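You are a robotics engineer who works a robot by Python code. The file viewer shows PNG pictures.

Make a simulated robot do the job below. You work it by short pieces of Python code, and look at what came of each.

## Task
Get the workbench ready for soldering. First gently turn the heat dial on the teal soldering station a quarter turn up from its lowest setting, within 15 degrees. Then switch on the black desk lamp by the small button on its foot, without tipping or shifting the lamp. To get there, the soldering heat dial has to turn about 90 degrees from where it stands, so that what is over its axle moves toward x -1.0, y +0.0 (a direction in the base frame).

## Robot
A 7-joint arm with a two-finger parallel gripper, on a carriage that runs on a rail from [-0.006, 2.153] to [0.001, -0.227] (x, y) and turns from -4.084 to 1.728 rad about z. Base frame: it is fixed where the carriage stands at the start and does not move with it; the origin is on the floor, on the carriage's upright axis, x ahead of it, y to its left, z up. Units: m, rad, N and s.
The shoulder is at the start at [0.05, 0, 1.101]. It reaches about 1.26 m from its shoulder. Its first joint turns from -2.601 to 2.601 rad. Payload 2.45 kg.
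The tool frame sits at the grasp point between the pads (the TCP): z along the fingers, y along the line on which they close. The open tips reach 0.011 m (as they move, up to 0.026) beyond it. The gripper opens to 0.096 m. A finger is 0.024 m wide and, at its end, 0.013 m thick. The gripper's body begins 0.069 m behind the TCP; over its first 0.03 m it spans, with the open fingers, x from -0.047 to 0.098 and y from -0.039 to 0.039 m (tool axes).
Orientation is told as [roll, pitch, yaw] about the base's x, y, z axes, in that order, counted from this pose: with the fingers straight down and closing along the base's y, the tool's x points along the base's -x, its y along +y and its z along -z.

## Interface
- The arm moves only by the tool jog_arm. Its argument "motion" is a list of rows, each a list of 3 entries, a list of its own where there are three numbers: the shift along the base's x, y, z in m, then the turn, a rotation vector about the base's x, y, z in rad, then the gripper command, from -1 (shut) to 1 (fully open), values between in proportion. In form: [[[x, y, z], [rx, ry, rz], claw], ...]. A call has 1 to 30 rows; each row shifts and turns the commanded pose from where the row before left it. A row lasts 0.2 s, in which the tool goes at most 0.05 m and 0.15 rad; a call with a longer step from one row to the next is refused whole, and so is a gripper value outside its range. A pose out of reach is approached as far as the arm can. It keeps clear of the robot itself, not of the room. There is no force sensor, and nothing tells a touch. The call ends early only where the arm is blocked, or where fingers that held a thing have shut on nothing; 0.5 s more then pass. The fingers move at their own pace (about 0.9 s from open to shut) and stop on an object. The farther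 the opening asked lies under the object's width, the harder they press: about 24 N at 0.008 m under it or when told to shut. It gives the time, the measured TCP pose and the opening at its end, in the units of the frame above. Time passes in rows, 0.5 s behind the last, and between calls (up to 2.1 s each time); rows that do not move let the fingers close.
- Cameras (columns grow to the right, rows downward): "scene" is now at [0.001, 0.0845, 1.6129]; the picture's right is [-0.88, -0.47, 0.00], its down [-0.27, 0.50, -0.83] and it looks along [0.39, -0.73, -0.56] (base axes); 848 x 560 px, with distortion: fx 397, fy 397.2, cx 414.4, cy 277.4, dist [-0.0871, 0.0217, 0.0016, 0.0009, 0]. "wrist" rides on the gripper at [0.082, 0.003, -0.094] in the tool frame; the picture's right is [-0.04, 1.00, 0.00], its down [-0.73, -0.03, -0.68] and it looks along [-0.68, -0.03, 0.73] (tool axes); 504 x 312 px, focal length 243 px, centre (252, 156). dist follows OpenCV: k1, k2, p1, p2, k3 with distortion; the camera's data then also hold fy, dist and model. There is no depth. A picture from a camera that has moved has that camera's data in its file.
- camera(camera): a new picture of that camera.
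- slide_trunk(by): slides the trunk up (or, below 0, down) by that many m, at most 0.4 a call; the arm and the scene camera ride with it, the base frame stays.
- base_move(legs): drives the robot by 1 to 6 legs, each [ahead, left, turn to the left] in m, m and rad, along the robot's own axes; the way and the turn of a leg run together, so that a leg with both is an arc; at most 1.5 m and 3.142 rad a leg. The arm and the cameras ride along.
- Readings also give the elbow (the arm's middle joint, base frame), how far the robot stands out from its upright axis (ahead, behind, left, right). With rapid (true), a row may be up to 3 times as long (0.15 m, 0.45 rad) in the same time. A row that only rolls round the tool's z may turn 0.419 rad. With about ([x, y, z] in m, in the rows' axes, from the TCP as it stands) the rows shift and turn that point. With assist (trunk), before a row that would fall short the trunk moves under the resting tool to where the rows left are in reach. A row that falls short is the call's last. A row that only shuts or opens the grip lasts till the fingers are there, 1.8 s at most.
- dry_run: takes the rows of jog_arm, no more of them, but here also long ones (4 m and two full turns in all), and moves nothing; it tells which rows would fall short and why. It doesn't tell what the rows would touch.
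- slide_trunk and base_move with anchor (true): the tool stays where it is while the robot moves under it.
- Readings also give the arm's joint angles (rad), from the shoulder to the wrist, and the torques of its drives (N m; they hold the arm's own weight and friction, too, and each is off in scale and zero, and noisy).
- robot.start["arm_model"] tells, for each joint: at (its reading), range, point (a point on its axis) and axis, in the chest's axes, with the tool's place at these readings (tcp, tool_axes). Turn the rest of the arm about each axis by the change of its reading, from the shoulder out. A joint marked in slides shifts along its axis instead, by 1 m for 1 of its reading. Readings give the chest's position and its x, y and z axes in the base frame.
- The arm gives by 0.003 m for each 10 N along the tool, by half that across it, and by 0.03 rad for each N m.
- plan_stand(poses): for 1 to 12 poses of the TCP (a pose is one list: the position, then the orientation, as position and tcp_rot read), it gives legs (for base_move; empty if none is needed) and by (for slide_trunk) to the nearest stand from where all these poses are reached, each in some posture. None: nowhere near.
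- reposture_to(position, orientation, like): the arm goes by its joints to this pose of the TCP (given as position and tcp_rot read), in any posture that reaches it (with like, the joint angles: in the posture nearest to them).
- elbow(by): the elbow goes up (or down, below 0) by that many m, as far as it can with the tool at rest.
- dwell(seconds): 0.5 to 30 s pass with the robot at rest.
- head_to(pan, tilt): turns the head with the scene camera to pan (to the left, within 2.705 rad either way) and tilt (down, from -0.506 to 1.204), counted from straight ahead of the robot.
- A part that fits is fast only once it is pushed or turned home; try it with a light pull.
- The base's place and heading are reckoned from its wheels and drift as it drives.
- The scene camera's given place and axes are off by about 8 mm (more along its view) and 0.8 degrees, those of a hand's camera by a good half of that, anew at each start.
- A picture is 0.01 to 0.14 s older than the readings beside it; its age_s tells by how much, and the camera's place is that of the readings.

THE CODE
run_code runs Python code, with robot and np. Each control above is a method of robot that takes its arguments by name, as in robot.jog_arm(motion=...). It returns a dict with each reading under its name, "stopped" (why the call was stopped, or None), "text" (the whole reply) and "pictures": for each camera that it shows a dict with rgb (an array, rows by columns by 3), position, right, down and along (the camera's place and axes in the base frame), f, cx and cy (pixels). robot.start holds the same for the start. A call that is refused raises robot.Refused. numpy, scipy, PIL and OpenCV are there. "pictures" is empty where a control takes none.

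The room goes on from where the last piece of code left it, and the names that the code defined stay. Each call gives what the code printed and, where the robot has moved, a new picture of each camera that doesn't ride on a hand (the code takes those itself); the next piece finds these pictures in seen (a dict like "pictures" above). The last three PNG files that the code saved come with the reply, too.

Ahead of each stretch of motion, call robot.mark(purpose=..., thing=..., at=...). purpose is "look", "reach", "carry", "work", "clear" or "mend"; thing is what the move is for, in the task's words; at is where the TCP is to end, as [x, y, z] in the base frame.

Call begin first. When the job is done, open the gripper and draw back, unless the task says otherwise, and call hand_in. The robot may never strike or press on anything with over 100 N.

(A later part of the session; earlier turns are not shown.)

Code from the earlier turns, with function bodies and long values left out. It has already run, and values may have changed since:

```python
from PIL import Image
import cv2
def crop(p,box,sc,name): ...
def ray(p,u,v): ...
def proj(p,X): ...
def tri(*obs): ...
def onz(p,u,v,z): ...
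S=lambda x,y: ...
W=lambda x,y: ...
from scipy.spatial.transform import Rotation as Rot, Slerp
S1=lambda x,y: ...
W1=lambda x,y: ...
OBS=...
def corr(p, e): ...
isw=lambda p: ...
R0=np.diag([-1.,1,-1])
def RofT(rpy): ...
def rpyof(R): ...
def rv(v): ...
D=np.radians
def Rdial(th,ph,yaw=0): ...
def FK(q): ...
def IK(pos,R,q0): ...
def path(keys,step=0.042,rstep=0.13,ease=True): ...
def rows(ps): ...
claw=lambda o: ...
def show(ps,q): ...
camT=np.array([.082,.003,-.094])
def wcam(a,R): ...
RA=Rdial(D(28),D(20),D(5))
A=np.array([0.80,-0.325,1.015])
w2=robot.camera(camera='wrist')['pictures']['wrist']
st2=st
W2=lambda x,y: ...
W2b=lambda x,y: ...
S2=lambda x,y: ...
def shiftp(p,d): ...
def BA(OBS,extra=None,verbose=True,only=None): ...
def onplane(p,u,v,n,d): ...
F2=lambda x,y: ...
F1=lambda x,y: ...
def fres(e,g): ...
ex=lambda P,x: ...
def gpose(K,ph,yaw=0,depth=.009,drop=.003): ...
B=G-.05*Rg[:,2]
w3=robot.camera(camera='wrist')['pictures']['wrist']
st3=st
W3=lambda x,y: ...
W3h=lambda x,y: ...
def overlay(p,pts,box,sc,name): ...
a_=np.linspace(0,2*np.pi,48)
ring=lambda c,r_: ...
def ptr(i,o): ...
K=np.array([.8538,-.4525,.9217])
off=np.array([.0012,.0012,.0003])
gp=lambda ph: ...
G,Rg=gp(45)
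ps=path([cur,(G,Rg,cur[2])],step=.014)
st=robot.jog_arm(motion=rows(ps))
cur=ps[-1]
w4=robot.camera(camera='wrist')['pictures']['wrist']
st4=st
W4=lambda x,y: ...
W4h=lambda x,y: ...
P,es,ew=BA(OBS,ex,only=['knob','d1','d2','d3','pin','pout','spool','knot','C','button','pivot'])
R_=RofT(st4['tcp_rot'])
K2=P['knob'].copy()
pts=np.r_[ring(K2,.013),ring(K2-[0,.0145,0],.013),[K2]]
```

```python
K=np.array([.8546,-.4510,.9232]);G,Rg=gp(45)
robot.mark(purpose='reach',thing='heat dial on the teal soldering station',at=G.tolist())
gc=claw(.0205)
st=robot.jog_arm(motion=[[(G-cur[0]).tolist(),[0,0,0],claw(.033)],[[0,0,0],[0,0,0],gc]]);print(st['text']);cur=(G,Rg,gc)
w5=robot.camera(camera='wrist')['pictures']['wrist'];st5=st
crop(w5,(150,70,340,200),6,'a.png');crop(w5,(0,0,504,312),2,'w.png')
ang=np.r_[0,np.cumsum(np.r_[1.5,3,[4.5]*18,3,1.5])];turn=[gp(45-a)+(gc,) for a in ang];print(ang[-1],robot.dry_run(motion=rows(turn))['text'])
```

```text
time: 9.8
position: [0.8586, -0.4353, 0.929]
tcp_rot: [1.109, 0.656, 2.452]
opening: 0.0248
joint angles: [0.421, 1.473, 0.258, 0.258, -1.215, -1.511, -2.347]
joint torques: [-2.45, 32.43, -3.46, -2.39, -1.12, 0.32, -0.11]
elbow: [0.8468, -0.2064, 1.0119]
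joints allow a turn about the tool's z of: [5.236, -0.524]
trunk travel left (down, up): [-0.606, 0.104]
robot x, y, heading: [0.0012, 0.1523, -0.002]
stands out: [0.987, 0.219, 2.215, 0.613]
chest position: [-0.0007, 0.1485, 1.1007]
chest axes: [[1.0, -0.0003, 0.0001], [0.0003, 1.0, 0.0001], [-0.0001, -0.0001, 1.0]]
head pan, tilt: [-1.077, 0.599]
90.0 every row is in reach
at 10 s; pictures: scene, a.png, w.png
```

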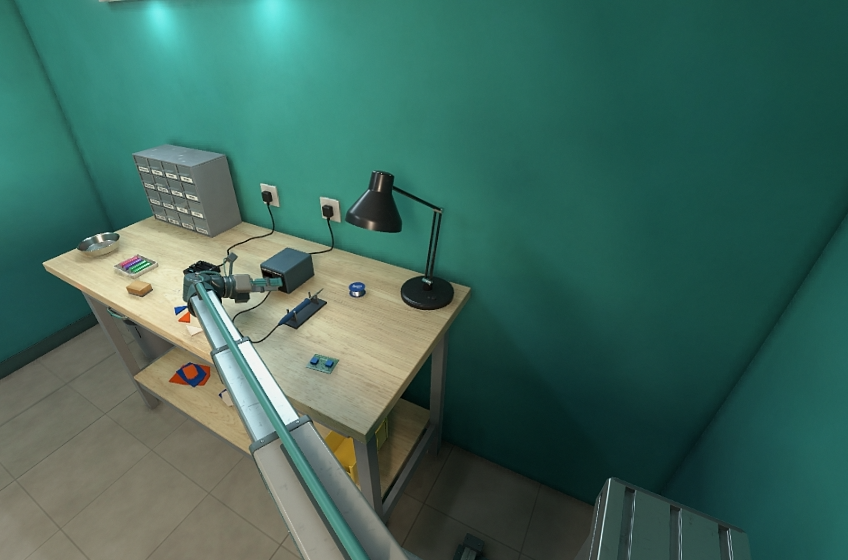

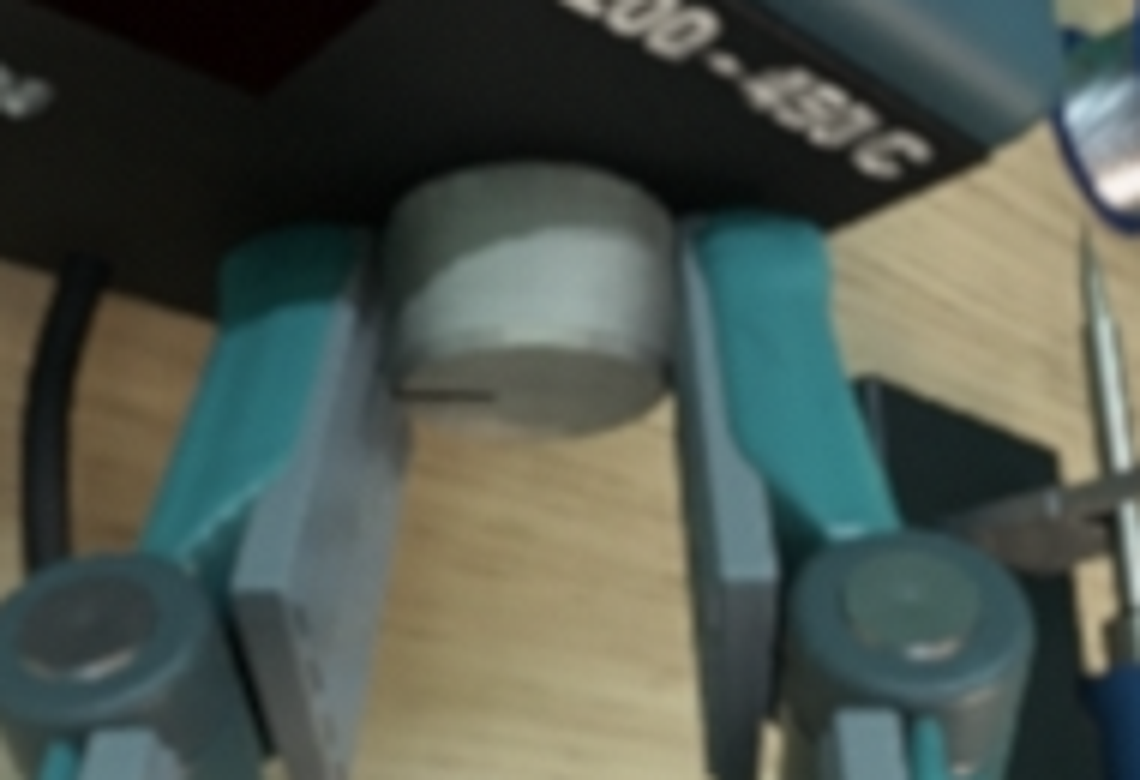

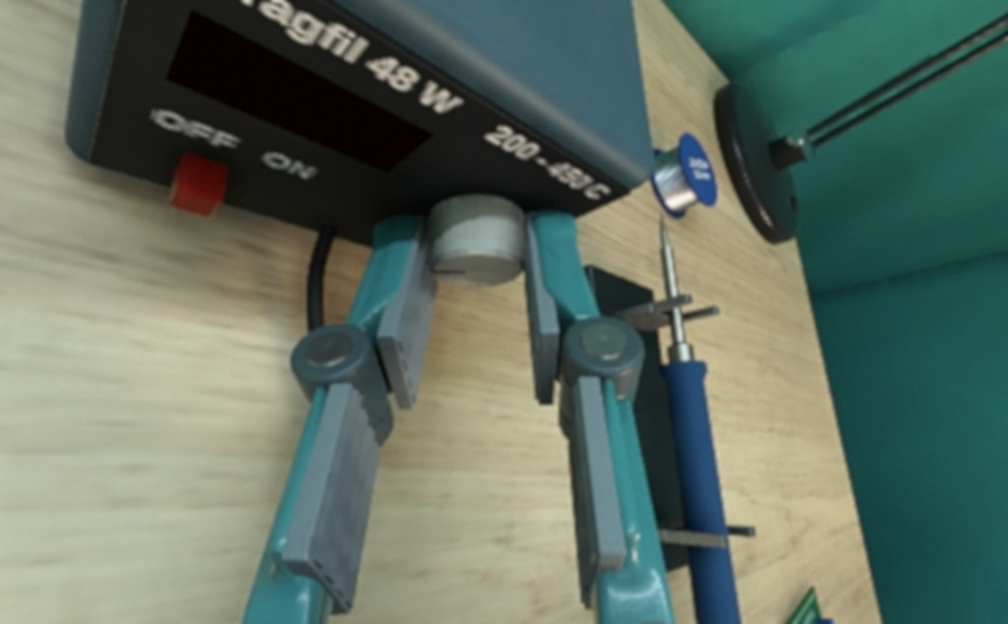

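```python
robot.mark(purpose='work',thing='heat dial on the teal soldering station',at=turn[-1][0].tolist())
st=robot.jog_arm(motion=rows(turn[:12]));print(st['text']);cur=turn[11]
print('err',np.array(st['position'])-cur[0],Rot.from_matrix(RofT(st['tcp_rot'])@cur[1].T).as_rotvec())
w6=robot.camera(camera='wrist')['pictures']['wrist'];st6=st;c6=cur
overlay(w6,[P[k] for k in('d1','d2','d3','knob','C','spool','knot')],(0,0,504,312),2,'w.png');crop(w6,(150,70,340,200),6,'a.png')
```

```text
time: 12.5
position: [0.8538, -0.4349, 0.9316]
tcp_rot: [0.0, 1.048, 1.568]
opening: 0.0244
joint angles: [0.457, 1.503, 0.22, 0.22, -1.026, -1.145, -1.745]
joint torques: [-2.15, 29.8, -2.52, -1.03, -1.07, 0.7, -0.05]
elbow: [0.7674, -0.2045, 1.0441]
joints allow a turn about the tool's z of: [4.712, -1.222]
trunk travel left (down, up): [-0.606, 0.104]
robot x, y, heading: [0.0012, 0.1523, -0.002]
stands out: [0.898, 0.219, 2.215, 0.613]
chest position: [-0.0007, 0.1485, 1.1007]
chest axes: [[1.0, 0.0, 0.0001], [0.0, 1.0, 0.0], [-0.0001, 0.0, 1.0]]
head pan, tilt: [-1.077, 0.599]
err [-0.0008      0.00051635  0.00065   ] [-8.02448281e-04  1.12195455e-06 -2.79632664e-03]
at 13 s; pictures: scene, w.png, a.png
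```

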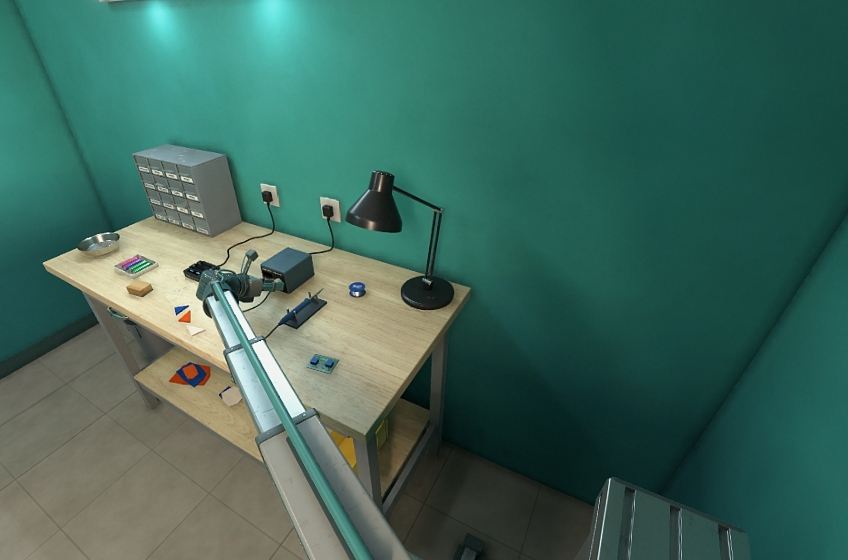

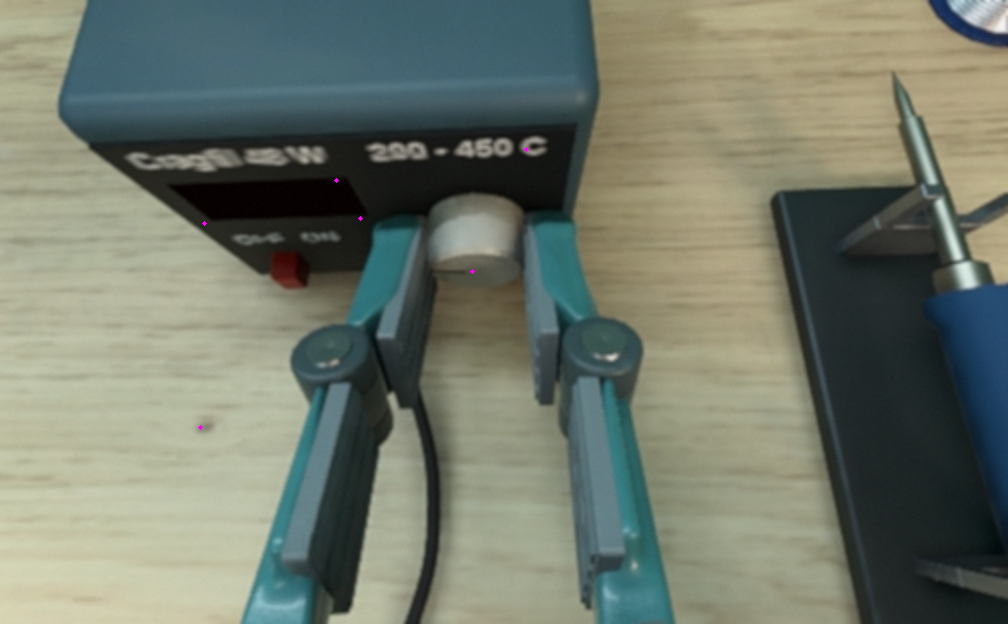

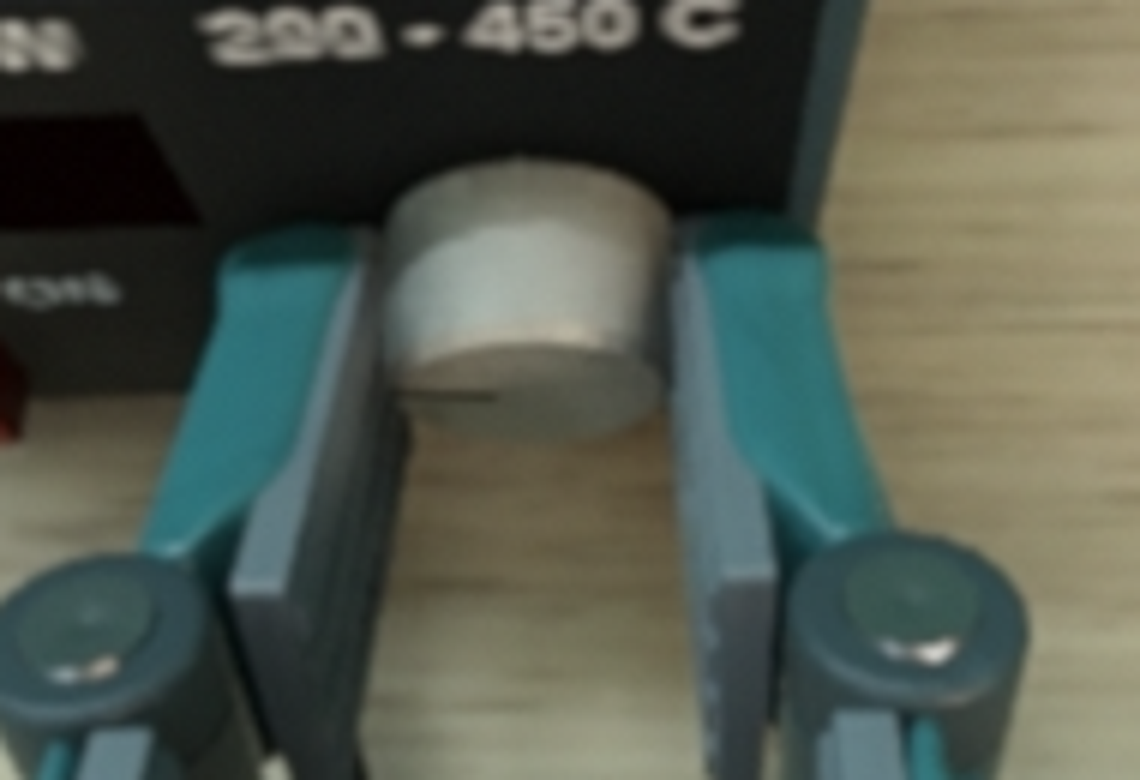

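```python
st=robot.jog_arm(motion=rows(turn[11:]));print(st['text']);cur=turn[-1]
print('err',np.array(st['position'])-cur[0],Rot.from_matrix(RofT(st['tcp_rot'])@cur[1].T).as_rotvec())
w7=robot.camera(camera='wrist')['pictures']['wrist'];st7=st;c7=cur
overlay(w7,[P[k] for k in('d1','d2','d3','knob','C','knot')],(0,0,504,312),2,'w.png');crop(w7,(150,70,340,200),6,'a.png')
```

```text
time: 15.1
position: [0.8502, -0.4352, 0.9296]
tcp_rot: [-1.104, 0.663, 0.692]
opening: 0.0244
joint angles: [0.503, 1.457, 0.185, 0.185, -1.14, -0.7, -0.981]
joint torques: [0.25, 26.79, -8.88, -6.94, -0.87, 0.06, -0.12]
elbow: [0.6848, -0.2029, 1.0174]
joints allow a turn about the tool's z of: [3.84, -1.92]
trunk travel left (down, up): [-0.606, 0.104]
robot x, y, heading: [0.0012, 0.1523, -0.002]
stands out: [0.884, 0.219, 2.215, 0.613]
chest position: [-0.0005, 0.1485, 1.1007]
chest axes: [[1.0, 0.0, -0.0002], [0.0, 1.0, 0.0001], [0.0002, -0.0001, 1.0]]
head pan, tilt: [-1.077, 0.599]
err [0.00108008 0.00021635 0.00091992] [-0.00058471  0.00462329  0.00534769]
at 15 s; pictures: scene, w.png, a.png
```

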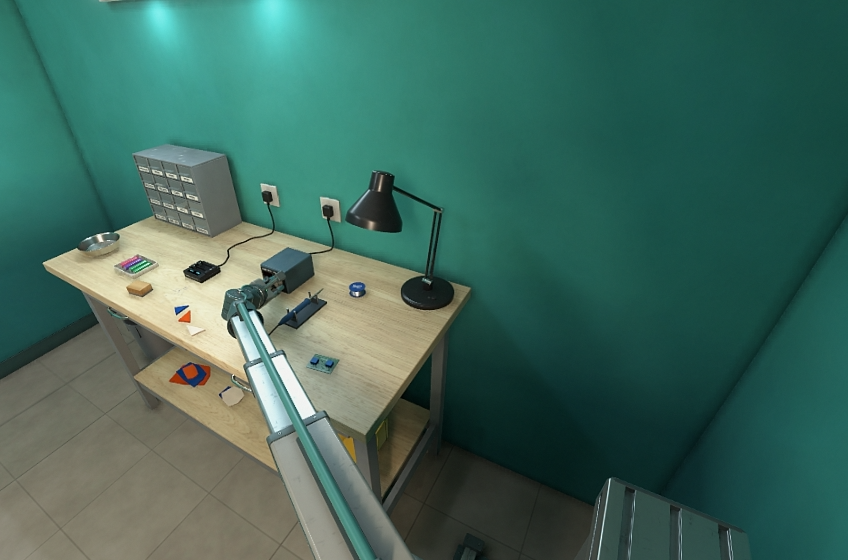

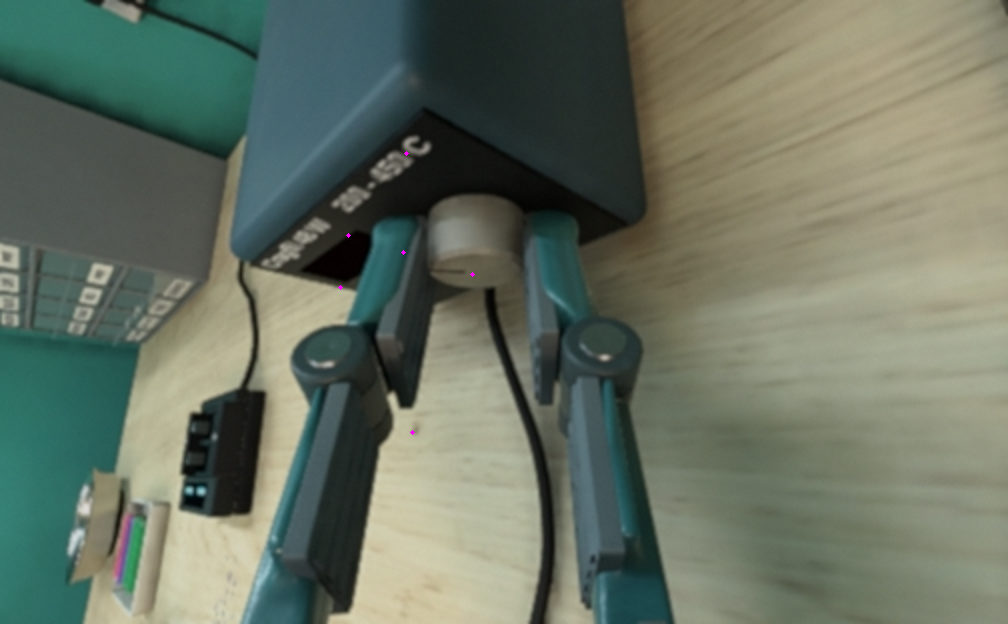

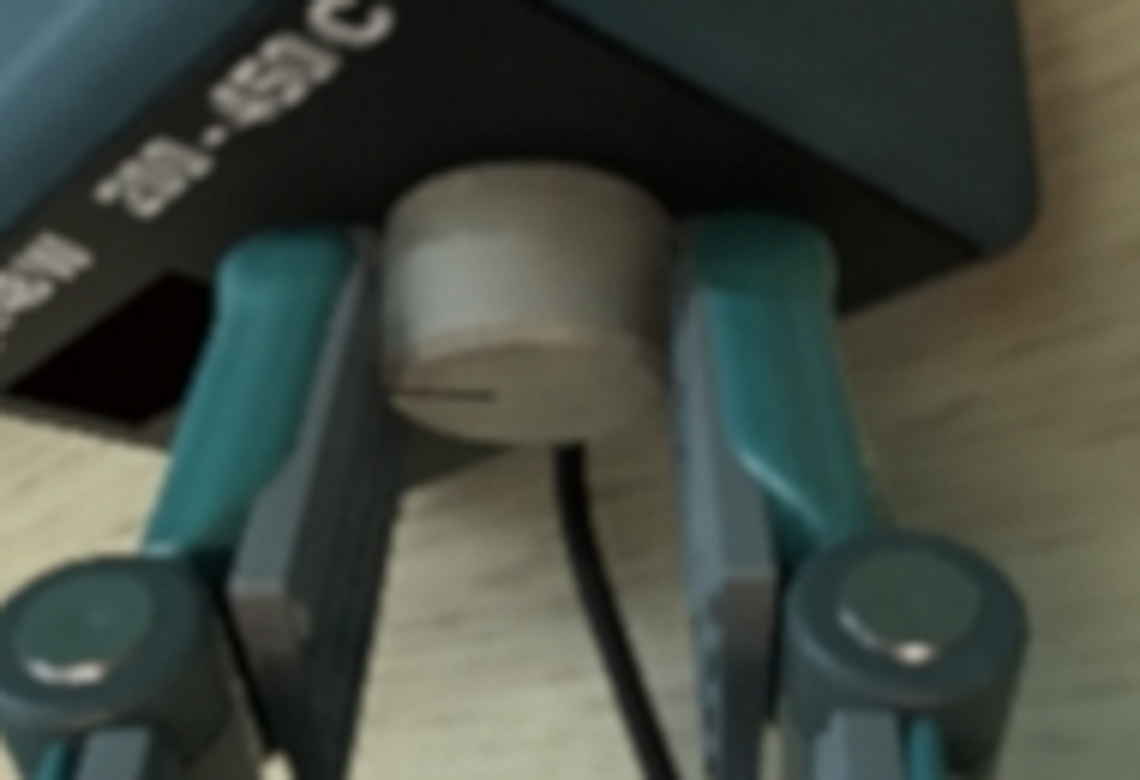

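```python
oc=claw(.040);G,Rg=cur[0],cur[1]
E=G-.06*Rg[:,2]+[0,0,.006]
robot.mark(purpose='clear',thing='heat dial on the teal soldering station',at=E.tolist())
ps=path([(G,Rg,oc),(E,Rg,oc)],step=.021)
st=robot.jog_arm(motion=[[[0,0,0],[0,0,0],oc]]+rows(ps));print(st['text']);cur=ps[-1]
w8=robot.camera(camera='wrist')['pictures']['wrist'];st8=st;c8=cur
print('err',np.array(st['position'])-cur[0],Rot.from_matrix(RofT(st['tcp_rot'])@cur[1].T).as_rotvec())
overlay(w8,[P[k] for k in('d1','d2','d3','knob','C','knot')],(0,0,504,312),2,'w.png');crop(w8,(180,30,310,130),8,'a.png')
```

```text
time: 17.0
position: [0.8277, -0.3834, 0.9562]
tcp_rot: [-1.104, 0.662, 0.684]
opening: 0.0405
joint angles: [0.456, 1.485, 0.162, 0.162, -1.131, -0.761, -0.984]
joint torques: [-1.09, 26.31, -4.15, -2.56, -0.86, 0.34, -0.25]
elbow: [0.661, -0.1519, 1.0411]
joints allow a turn about the tool's z of: [4.014, -1.92]
trunk travel left (down, up): [-0.606, 0.104]
robot x, y, heading: [0.0012, 0.1523, -0.002]
stands out: [0.867, 0.219, 2.215, 0.586]
chest position: [-0.0006, 0.1486, 1.1007]
chest axes: [[1.0, -0.0001, 0.0], [0.0001, 1.0, 0.0], [0.0, 0.0, 1.0]]
head pan, tilt: [-1.077, 0.599]
err [-2.06719010e-04  5.48279764e-05  3.06719010e-04] [ 6.67145763e-05  3.85137446e-03 -2.65105039e-03]
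at 17 s; pictures: scene, w.png, a.png
```

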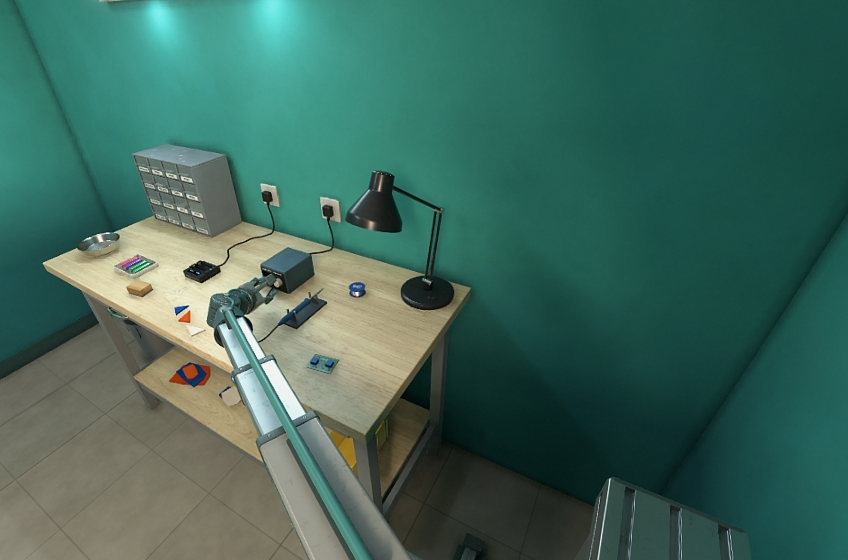

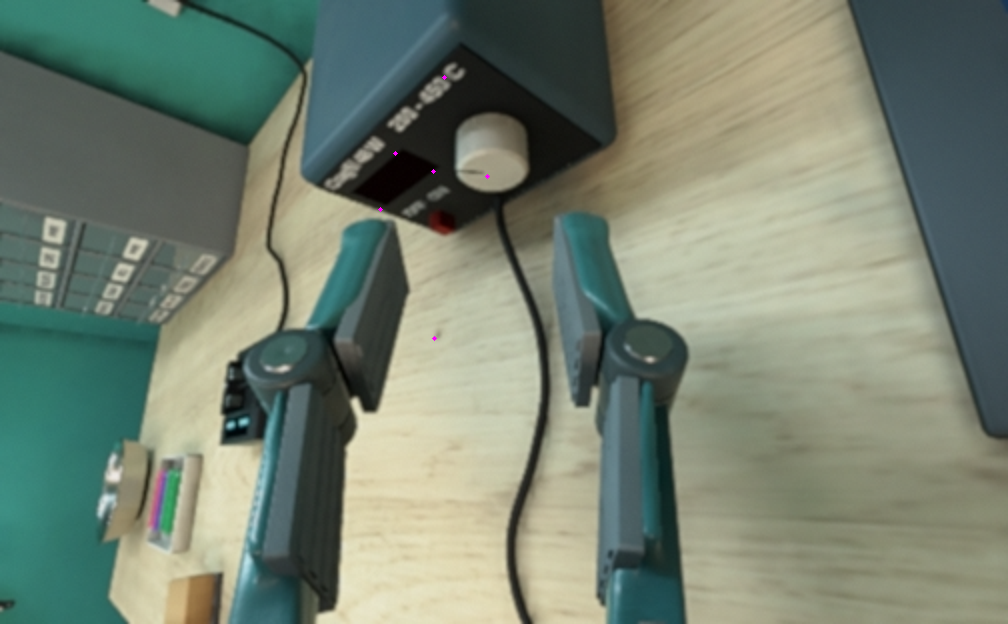

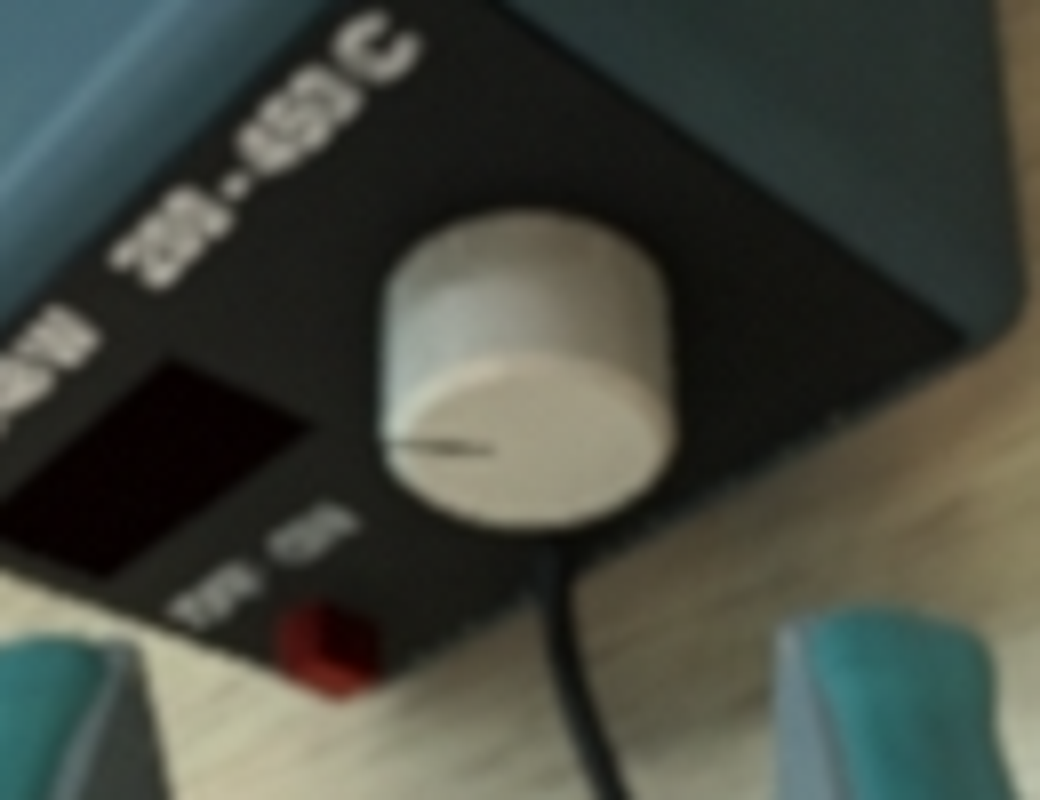

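```python
W8=lambda x,y:(w8,180+x/8-.5,30+y/8-.5)
print('pointer now',ptr(W8(497,452),W8(392,443)))
def Rl(tilt,yaw): return rv([0,0,D(yaw)])@rv([0,-D(tilt),0])@R0
Rp=Rl(27,-22);print(Rp.round(2))
Bt=P['button'].copy();edge=np.array([.010,0,.026])
Tp=Bt-Rp@edge
L1=np.array([.385,-.545,.985]);RL1=Rl(29,-30)
sl=Slerp([0,1],Rot.from_matrix([cur[1],RL1]))
keys=[cur,([.755,-.345,1.005],sl(.17).as_matrix(),-.35),([.58,-.335,1.005],sl(.55).as_matrix(),-.8),([.435,-.415,.995],sl(.85).as_matrix(),-1),(L1,RL1,-1)]
ps=path(keys);qA=show(ps,np.array(st['joint angles']));print();show([(Tp,Rp,0)],qA)
print(proj(corr(wcam(L1,RL1),ew),Bt),proj(corr(wcam(Tp+[0,0,.03],Rp),ew),Bt))
print(robot.dry_run(motion=rows(ps))['text'])
```

```text
pointer now -32.940182365865965
[[-0.83  0.37  0.42]
 [ 0.33  0.93 -0.17]
 [-0.45  0.   -0.89]]
[ 0.828 -0.383  0.956] wrist [ 0.751 -0.196  1.032] q [ 0.46  1.48  0.16  0.16 -1.13 -0.76 -0.98] shade gap 0.318 0.269
[ 0.814 -0.376  0.966] wrist [ 0.741 -0.189  1.048] q [ 0.45  1.5   0.16  0.16 -1.08 -0.79 -0.97] shade gap 0.316 0.256
[ 0.787 -0.36   0.986] wrist [ 0.721 -0.177  1.079] q [ 0.45  1.54  0.14  0.14 -0.99 -0.85 -0.95] shade gap 0.311 0.231
[ 0.76  -0.347  1.002] wrist [ 0.699 -0.167  1.107] q [ 0.45  1.58  0.13  0.13 -0.91 -0.91 -0.92] shade gap 0.305 0.209
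[ 0.733 -0.337  1.013] wrist [ 0.677 -0.163  1.128] q [ 0.46  1.61  0.12  0.12 -0.83 -0.96 -0.89] shade gap 0.296 0.192
[ 0.706 -0.33   1.017] wrist [ 0.653 -0.162  1.143] q [ 0.48  1.63  0.11  0.11 -0.75 -1.01 -0.84] shade gap 0.283 0.179
[ 0.678 -0.326  1.017] wrist [ 0.627 -0.166  1.154] q [ 0.5   1.65  0.1   0.1  -0.68 -1.04 -0.8 ] shade gap 0.267 0.170
[ 0.649 -0.326  1.015] wrist [ 0.6   -0.174  1.161] q [ 0.53  1.67  0.09  0.09 -0.6  -1.07 -0.76] shade gap 0.248 0.163
[ 0.619 -0.328  1.01 ] wrist [ 0.57  -0.186  1.166] q [ 0.57  1.68  0.08  0.08 -0.51 -1.08 -0.73] shade gap 0.226 0.160
[ 0.587 -0.333  1.006] wrist [ 0.537 -0.201  1.17 ] q [ 0.62  1.69  0.07  0.07 -0.42 -1.1  -0.71] shade gap 0.202 0.159
[ 0.554 -0.342  1.002] wrist [ 0.502 -0.22   1.174] q [ 0.68  1.7   0.06  0.06 -0.32 -1.11 -0.69] shade gap 0.177 0.161
[ 0.521 -0.353  1.   ] wrist [ 0.465 -0.242  1.177] q [ 0.75  1.7   0.06  0.06 -0.22 -1.13 -0.69] shade gap 0.153 0.165
[ 0.488 -0.369  0.998] wrist [ 0.428 -0.269  1.181] q [ 0.83  1.71  0.05  0.05 -0.11 -1.15 -0.7 ] shade gap 0.130 0.171
[ 0.459 -0.389  0.997] wrist [ 0.393 -0.301  1.183] q [ 0.92  1.72  0.06  0.06 -0.01 -1.18 -0.7 ] shade gap 0.111 0.177
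[ 0.435 -0.416  0.995] wrist [ 0.362 -0.338  1.184] q [ 1.    1.71  0.06  0.06  0.09 -1.21 -0.7 ] shade gap 0.095 0.182
[ 0.416 -0.448  0.993] wrist [ 0.338 -0.378  1.182] q [ 1.07  1.71  0.07  0.07  0.17 -1.23 -0.72] shade gap 0.086 0.185
[ 0.402 -0.485  0.99 ] wrist [ 0.319 -0.422  1.18 ] q [ 1.13  1.7   0.09  0.09  0.23 -1.25 -0.72] shade gap 0.083 0.188
[ 0.39  -0.525  0.987] wrist [ 0.302 -0.469  1.176] q [ 1.18  1.68  0.11  0.11  0.3  -1.27 -0.72] shade gap 0.093 0.195
[ 0.385 -0.545  0.985] wrist [ 0.294 -0.492  1.174] q [ 1.21  1.68  0.11  0.11  0.32 -1.29 -0.71] shade gap 0.102 0.200

[ 0.4   -0.648  0.928] wrist [ 0.309 -0.611  1.121] q [ 1.24  1.6   0.17  0.17  0.37 -1.29 -0.9 ] shade gap 0.139 0.262
[[148.21661095  90.08821353]] [[237.56442286  64.70346891]]
every row is in reach
at 17 s; pictures: scene
```

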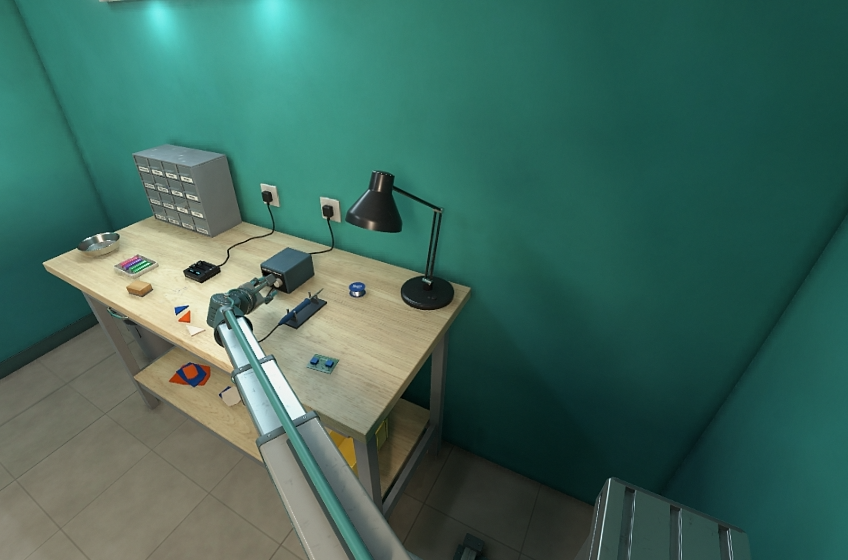

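```python
L1=np.array([.368,-.555,.978]);RL1=Rl(29,-32)
sl=Slerp([0,1],Rot.from_matrix([cur[1],RL1]))
keys=[cur,([.755,-.34,1.0],sl(.17).as_matrix(),-.35),([.57,-.315,1.0],sl(.55).as_matrix(),-.8),([.41,-.40,.988],sl(.85).as_matrix(),-1),(L1,RL1,-1)]
ps=path(keys)
print(min(np.linalg.norm((a-.2166*R[:,2])[:2]-[.475,-.465])-.075 for a,R,c in ps),proj(corr(wcam(L1,RL1),ew),Bt))
dr=robot.dry_run(motion=rows(ps))['text'];print(dr);assert 'every row' in dr
robot.mark(purpose='reach',thing='small button on the foot of the black desk lamp',at=L1.tolist())
st=robot.jog_arm(motion=rows(ps));print(st['text']);cur=ps[-1]
w9=robot.camera(camera='wrist')['pictures']['wrist'];st9=st;c9=cur
print('err',np.array(st['position'])-cur[0],Rot.from_matrix(RofT(st['tcp_rot'])@cur[1].T).as_rotvec())
overlay(w9,[P[k] for k in('button','pivot','corner','spool')],(0,0,504,312),2,'w.png')
u,v=proj(corr(w9,ew),Bt)[0].astype(int);box9=(u-50,v-40,u+50,v+40);print(box9);crop(w9,box9,10,'a.png')
```

```text
0.10925144378775341 [[175.34477306 103.77824062]]
every row is in reach
time: 21.1
position: [0.3681, -0.5555, 0.9793]
tcp_rot: [0.001, -0.506, -0.557]
opening: 0.0
joint angles: [1.232, 1.67, 0.115, 0.115, 0.323, -1.278, -0.707]
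joint torques: [-1.62, 22.47, 3.46, 3.05, 0.56, 0.59, -0.11]
elbow: [0.2446, -0.4049, 1.158]
joints allow a turn about the tool's z of: [3.665, -2.269]
trunk travel left (down, up): [-0.606, 0.104]
robot x, y, heading: [0.0012, 0.1523, -0.002]
stands out: [0.393, 0.219, 2.215, 0.727]
chest position: [-0.0006, 0.1485, 1.1007]
chest axes: [[1.0, 0.0, 0.0], [0.0, 1.0, 0.0001], [0.0, -0.0001, 1.0]]
head pan, tilt: [-1.077, 0.599]
err [ 1.0e-04 -5.0e-04  1.3e-03] [ 0.0008191  -0.0003395   0.00199011]
(np.int64(127), np.int64(64), np.int64(227), np.int64(144))
at 21 s; pictures: scene, w.png, a.png
```

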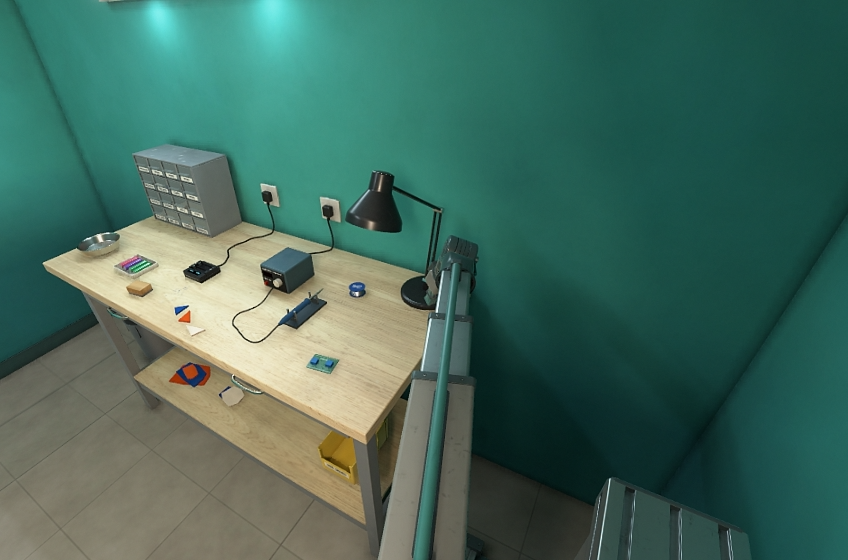

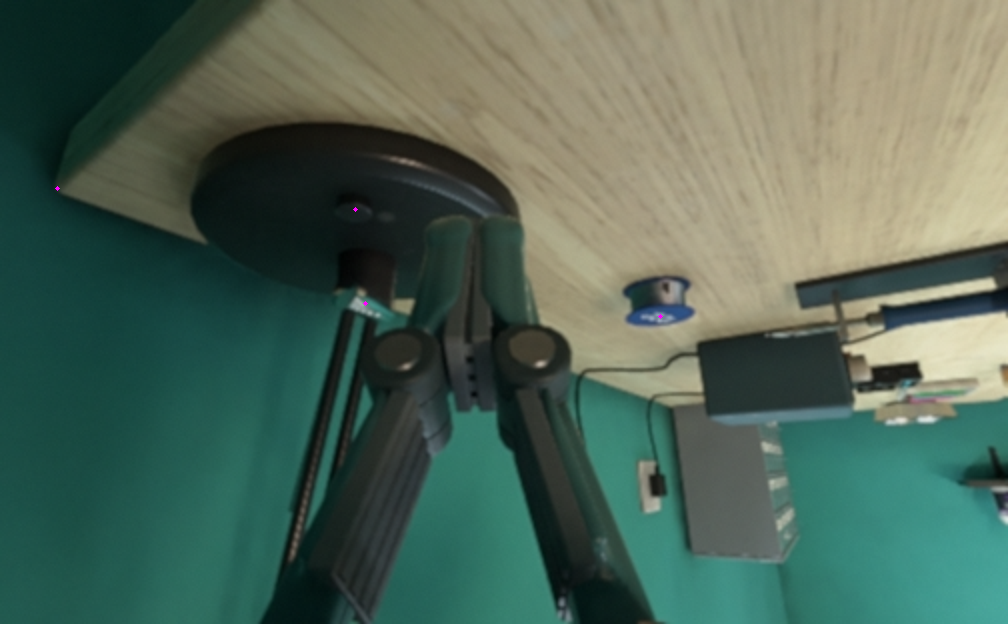

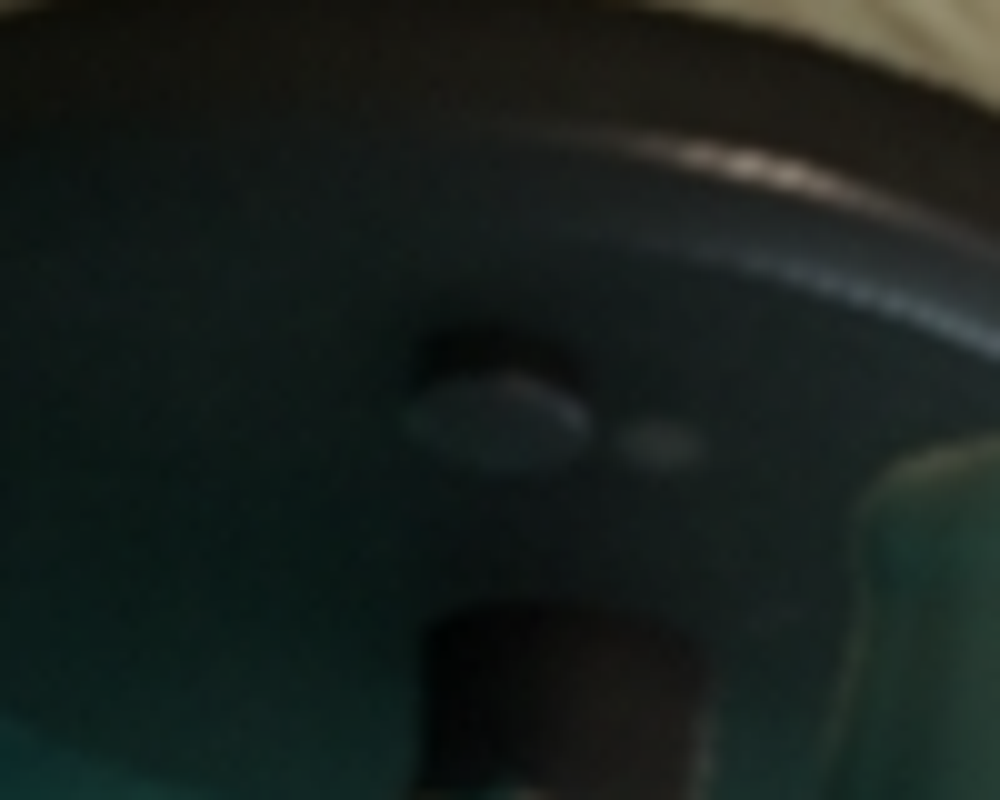

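```python
w9['position']=c9[0]+RofT(st9['tcp_rot'])@camT
OBS['button']+=[(w9,127+49.8-.5,64+42.0-.5)];OBS['spool']+=[(w9,660/2-.5,317/2-.5)]
P,es,ew=BA(OBS,ex,only=['button','spool'])
Bt=P['button'].copy();Rp=Rl(26,-25);Tp=Bt-Rp@edge;L2=Tp+[0,0,.018]
mid=Slerp([0,1],Rot.from_matrix([cur[1],Rp]))(.7).as_matrix()
ps=path([cur,(L2+[-.008,.024,.017],mid,-1),(L2,Rp,-1)],step=.028)
robot.mark(purpose='reach',thing='small button on the foot of the black desk lamp',at=L2.tolist())
st=robot.jog_arm(motion=rows(ps));print(st['text']);cur=ps[-1]
w10=robot.camera(camera='wrist')['pictures']['wrist'];st10=st;c10=cur
print('err',np.array(st['position'])-cur[0],Rot.from_matrix(RofT(st['tcp_rot'])@cur[1].T).as_rotvec())
w10['position']=c10[0]+RofT(st10['tcp_rot'])@camT
overlay(w10,[P[k] for k in('button','pivot','corner','spool')]+[L2+Rp@edge],(0,0,504,312),2,'w.png')
def bright(p,g=.55):
    q=dict(p);q['rgb']=(255*(p['rgb']/255.)**g).astype(np.uint8);return q
crop(bright(w10),(185,50,295,140),10,'a.png')
```

```text
cost 34.81470286571387 es [ 0.0068  0.0028  0.001   0.0038 -0.0068 -0.0106] ew [-0.0025  0.0069 -0.0025  0.0062 -0.0053  0.0093] sd [0.0018 0.0017 0.0012 0.0002 0.0008 0.0007] odo [ 0.0003 -0.0011  0.0014]
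button [ 0.4032 -0.6491  0.9004] [0.0009 0.001  0.001 ] [0.4, 0.5, 0.4, 0.8, 1.0, 0.3]
spool [ 0.6419 -0.5844  0.9013] [0.0008 0.0008 0.0007] [0.5, 0.4, 0.5, 0.4, 0.5, 0.3, 0.1, 0.4]
time: 22.5
position: [0.4005, -0.649, 0.9463]
tcp_rot: [0.005, -0.453, -0.441]
opening: 0.0
joint angles: [1.236, 1.621, 0.171, 0.171, 0.333, -1.309, -0.831]
joint torques: [-1.61, 26.23, 1.31, 1.45, 0.43, 0.59, -0.19]
elbow: [0.2826, -0.5142, 1.1363]
joints allow a turn about the tool's z of: [3.84, -2.094]
trunk travel left (down, up): [-0.606, 0.104]
robot x, y, heading: [0.0012, 0.1523, -0.002]
stands out: [0.425, 0.219, 2.215, 0.826]
chest position: [-0.0006, 0.1485, 1.1007]
chest axes: [[1.0, 0.0, 0.0], [0.0, 1.0, 0.0], [0.0, 0.0, 1.0]]
head pan, tilt: [-1.077, 0.599]
err [-0.00047144 -0.00090125  0.00010402] [ 0.00440293 -0.00119788 -0.00247759]
at 22 s; pictures: scene, w.png, a.png
```

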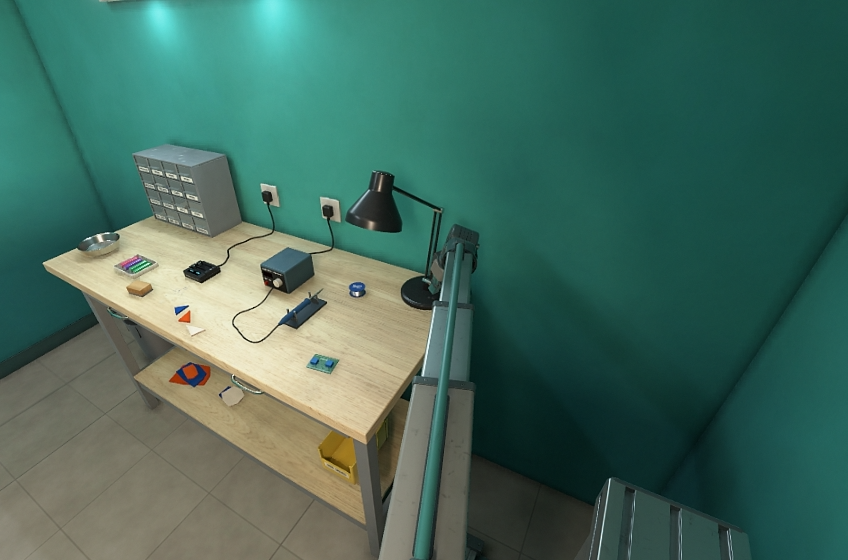

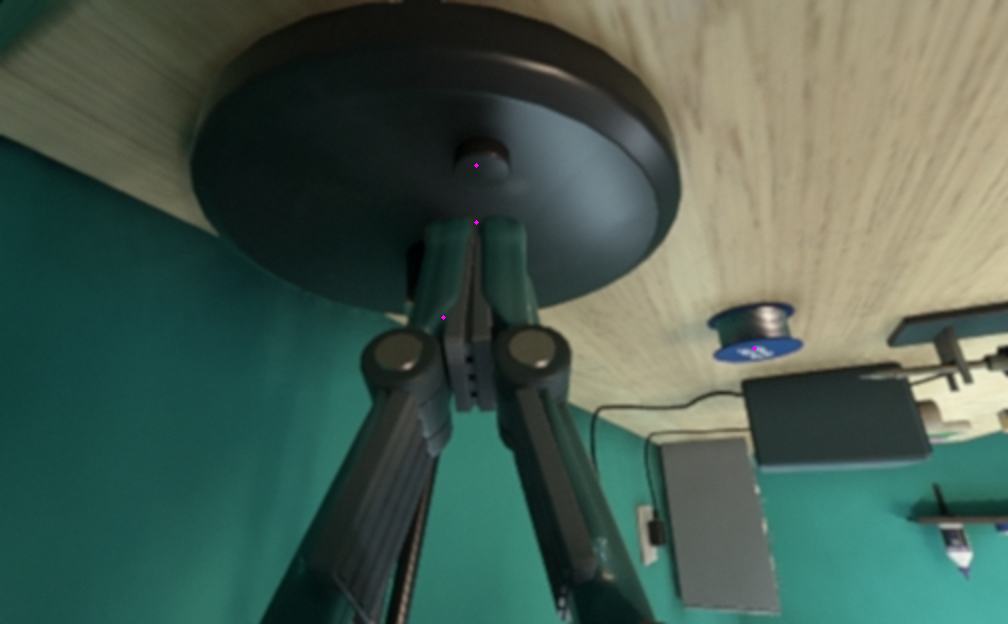

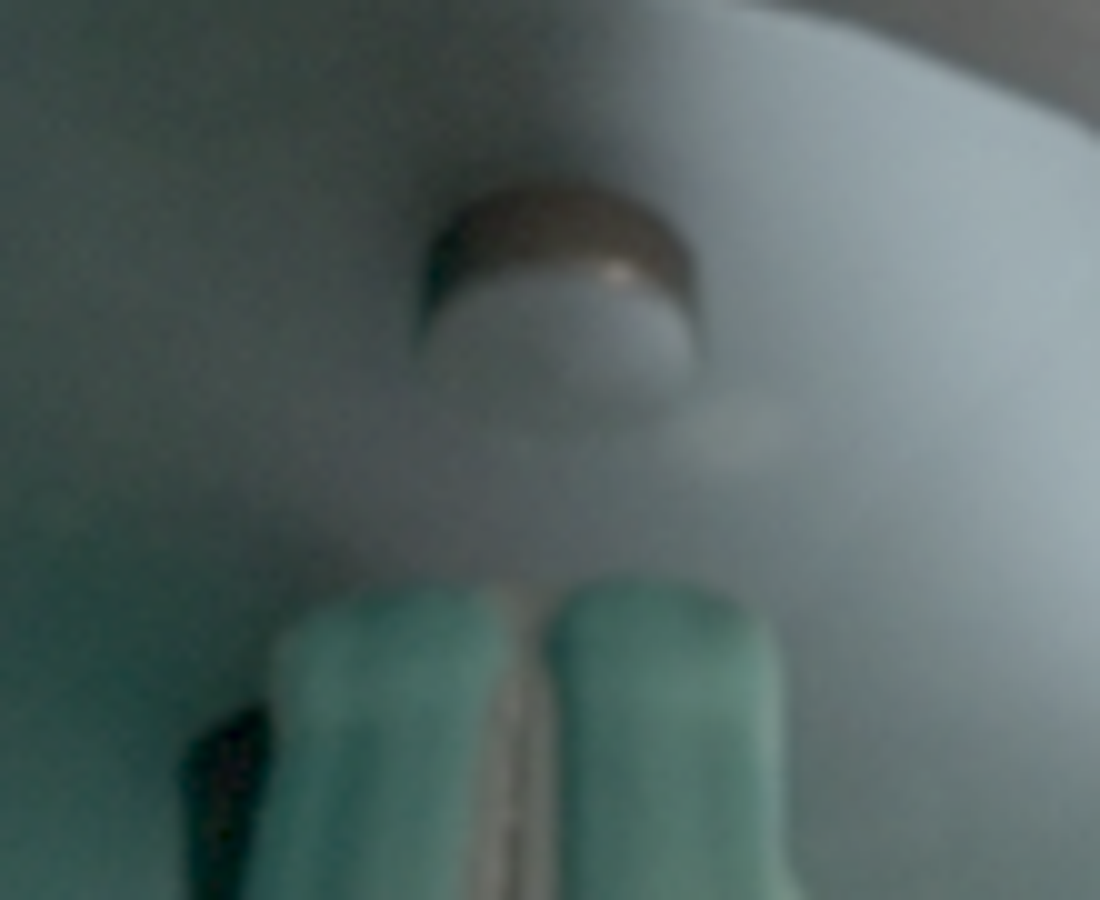

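```python
OBS['button']+=[(w10,240.7,84.7)];OBS['spool']+=[(w10,758/2-.5,351/2-.5)]
P,es,ew=BA(OBS,ex,only=['button','spool'])
Bt=P['button'].copy();print(onplane(corr(w10,ew),240.7,84.7,[0,0,1],Bt[2]),tri((corr(w10,ew),240.7,84.7),(corr(w9,ew),176.3,105.5)))
Bt=(Bt+onplane(corr(w10,ew),240.7,84.7,[0,0,1],Bt[2]))/2
edge=np.array([.011,0,.026]);Tp=Bt-Rp@edge;print(Tp)
assert np.linalg.norm(Tp[:2]-cur[0][:2])<.005
ps=[cur]+[(Tp+[0,0,h],Rp,-1) for h in(.011,.005,.002,0,-.0018,-.0035)]
robot.mark(purpose='work',thing='small button on the foot of the black desk lamp',at=ps[-1][0].tolist())
st=robot.jog_arm(motion=rows(ps));print(st['text']);cur=ps[-1]
w11=robot.camera(camera='wrist')['pictures']['wrist']
print('err',np.array(st['position'])-cur[0],Rot.from_matrix(RofT(st['tcp_rot'])@cur[1].T).as_rotvec())
crop(w11,(0,0,504,312),2,'w.png');crop(bright(w11),(185,60,295,150),10,'a.png')
```

```text
cost 37.836093420148174 es [ 0.0067  0.0026  0.001   0.0036 -0.0071 -0.0101] ew [-0.003   0.0076 -0.0028  0.0062 -0.0054  0.0093] sd [0.0018 0.0017 0.0012 0.0002 0.0008 0.0007] odo [ 0.0006 -0.001   0.0014]
button [ 0.4036 -0.6486  0.901 ] [0.0008 0.0007 0.0009] [0.4, 0.7, 0.4, 0.8, 0.9, 0.3, 0.4]
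spool [ 0.6423 -0.5836  0.9018] [0.0008 0.0007 0.0007] [0.6, 0.6, 0.6, 0.4, 0.4, 0.3, 0.1, 0.2, 0.5]
[ 0.40497491 -0.6483605   0.90104796] (array([ 0.4022, -0.647 ,  0.9029]), [0.0004, 0.0004])
[ 0.4029393  -0.64781764  0.92923869]
time: 23.8
position: [0.4022, -0.6471, 0.9302]
tcp_rot: [0.005, -0.457, -0.435]
opening: 0.0
joint angles: [1.234, 1.6, 0.171, 0.171, 0.339, -1.288, -0.843]
joint torques: [-0.9, 19.8, -0.66, -0.21, 0.02, 0.05, -0.16]
elbow: [0.2839, -0.5161, 1.1211]
joints allow a turn about the tool's z of: [3.84, -2.094]
trunk travel left (down, up): [-0.606, 0.104]
robot x, y, heading: [0.0012, 0.1523, -0.002]
stands out: [0.427, 0.219, 2.215, 0.825]
chest position: [-0.0005, 0.1491, 1.1001]
chest axes: [[1.0, 0.0, 0.0002], [0.0, 1.0, -0.0004], [-0.0002, 0.0004, 1.0]]
head pan, tilt: [-1.077, 0.599]
err [-0.0007393   0.00071764  0.00446131] [ 0.00271447 -0.00480916  0.00353139]
at 24 s; pictures: scene, w.png, a.png
```

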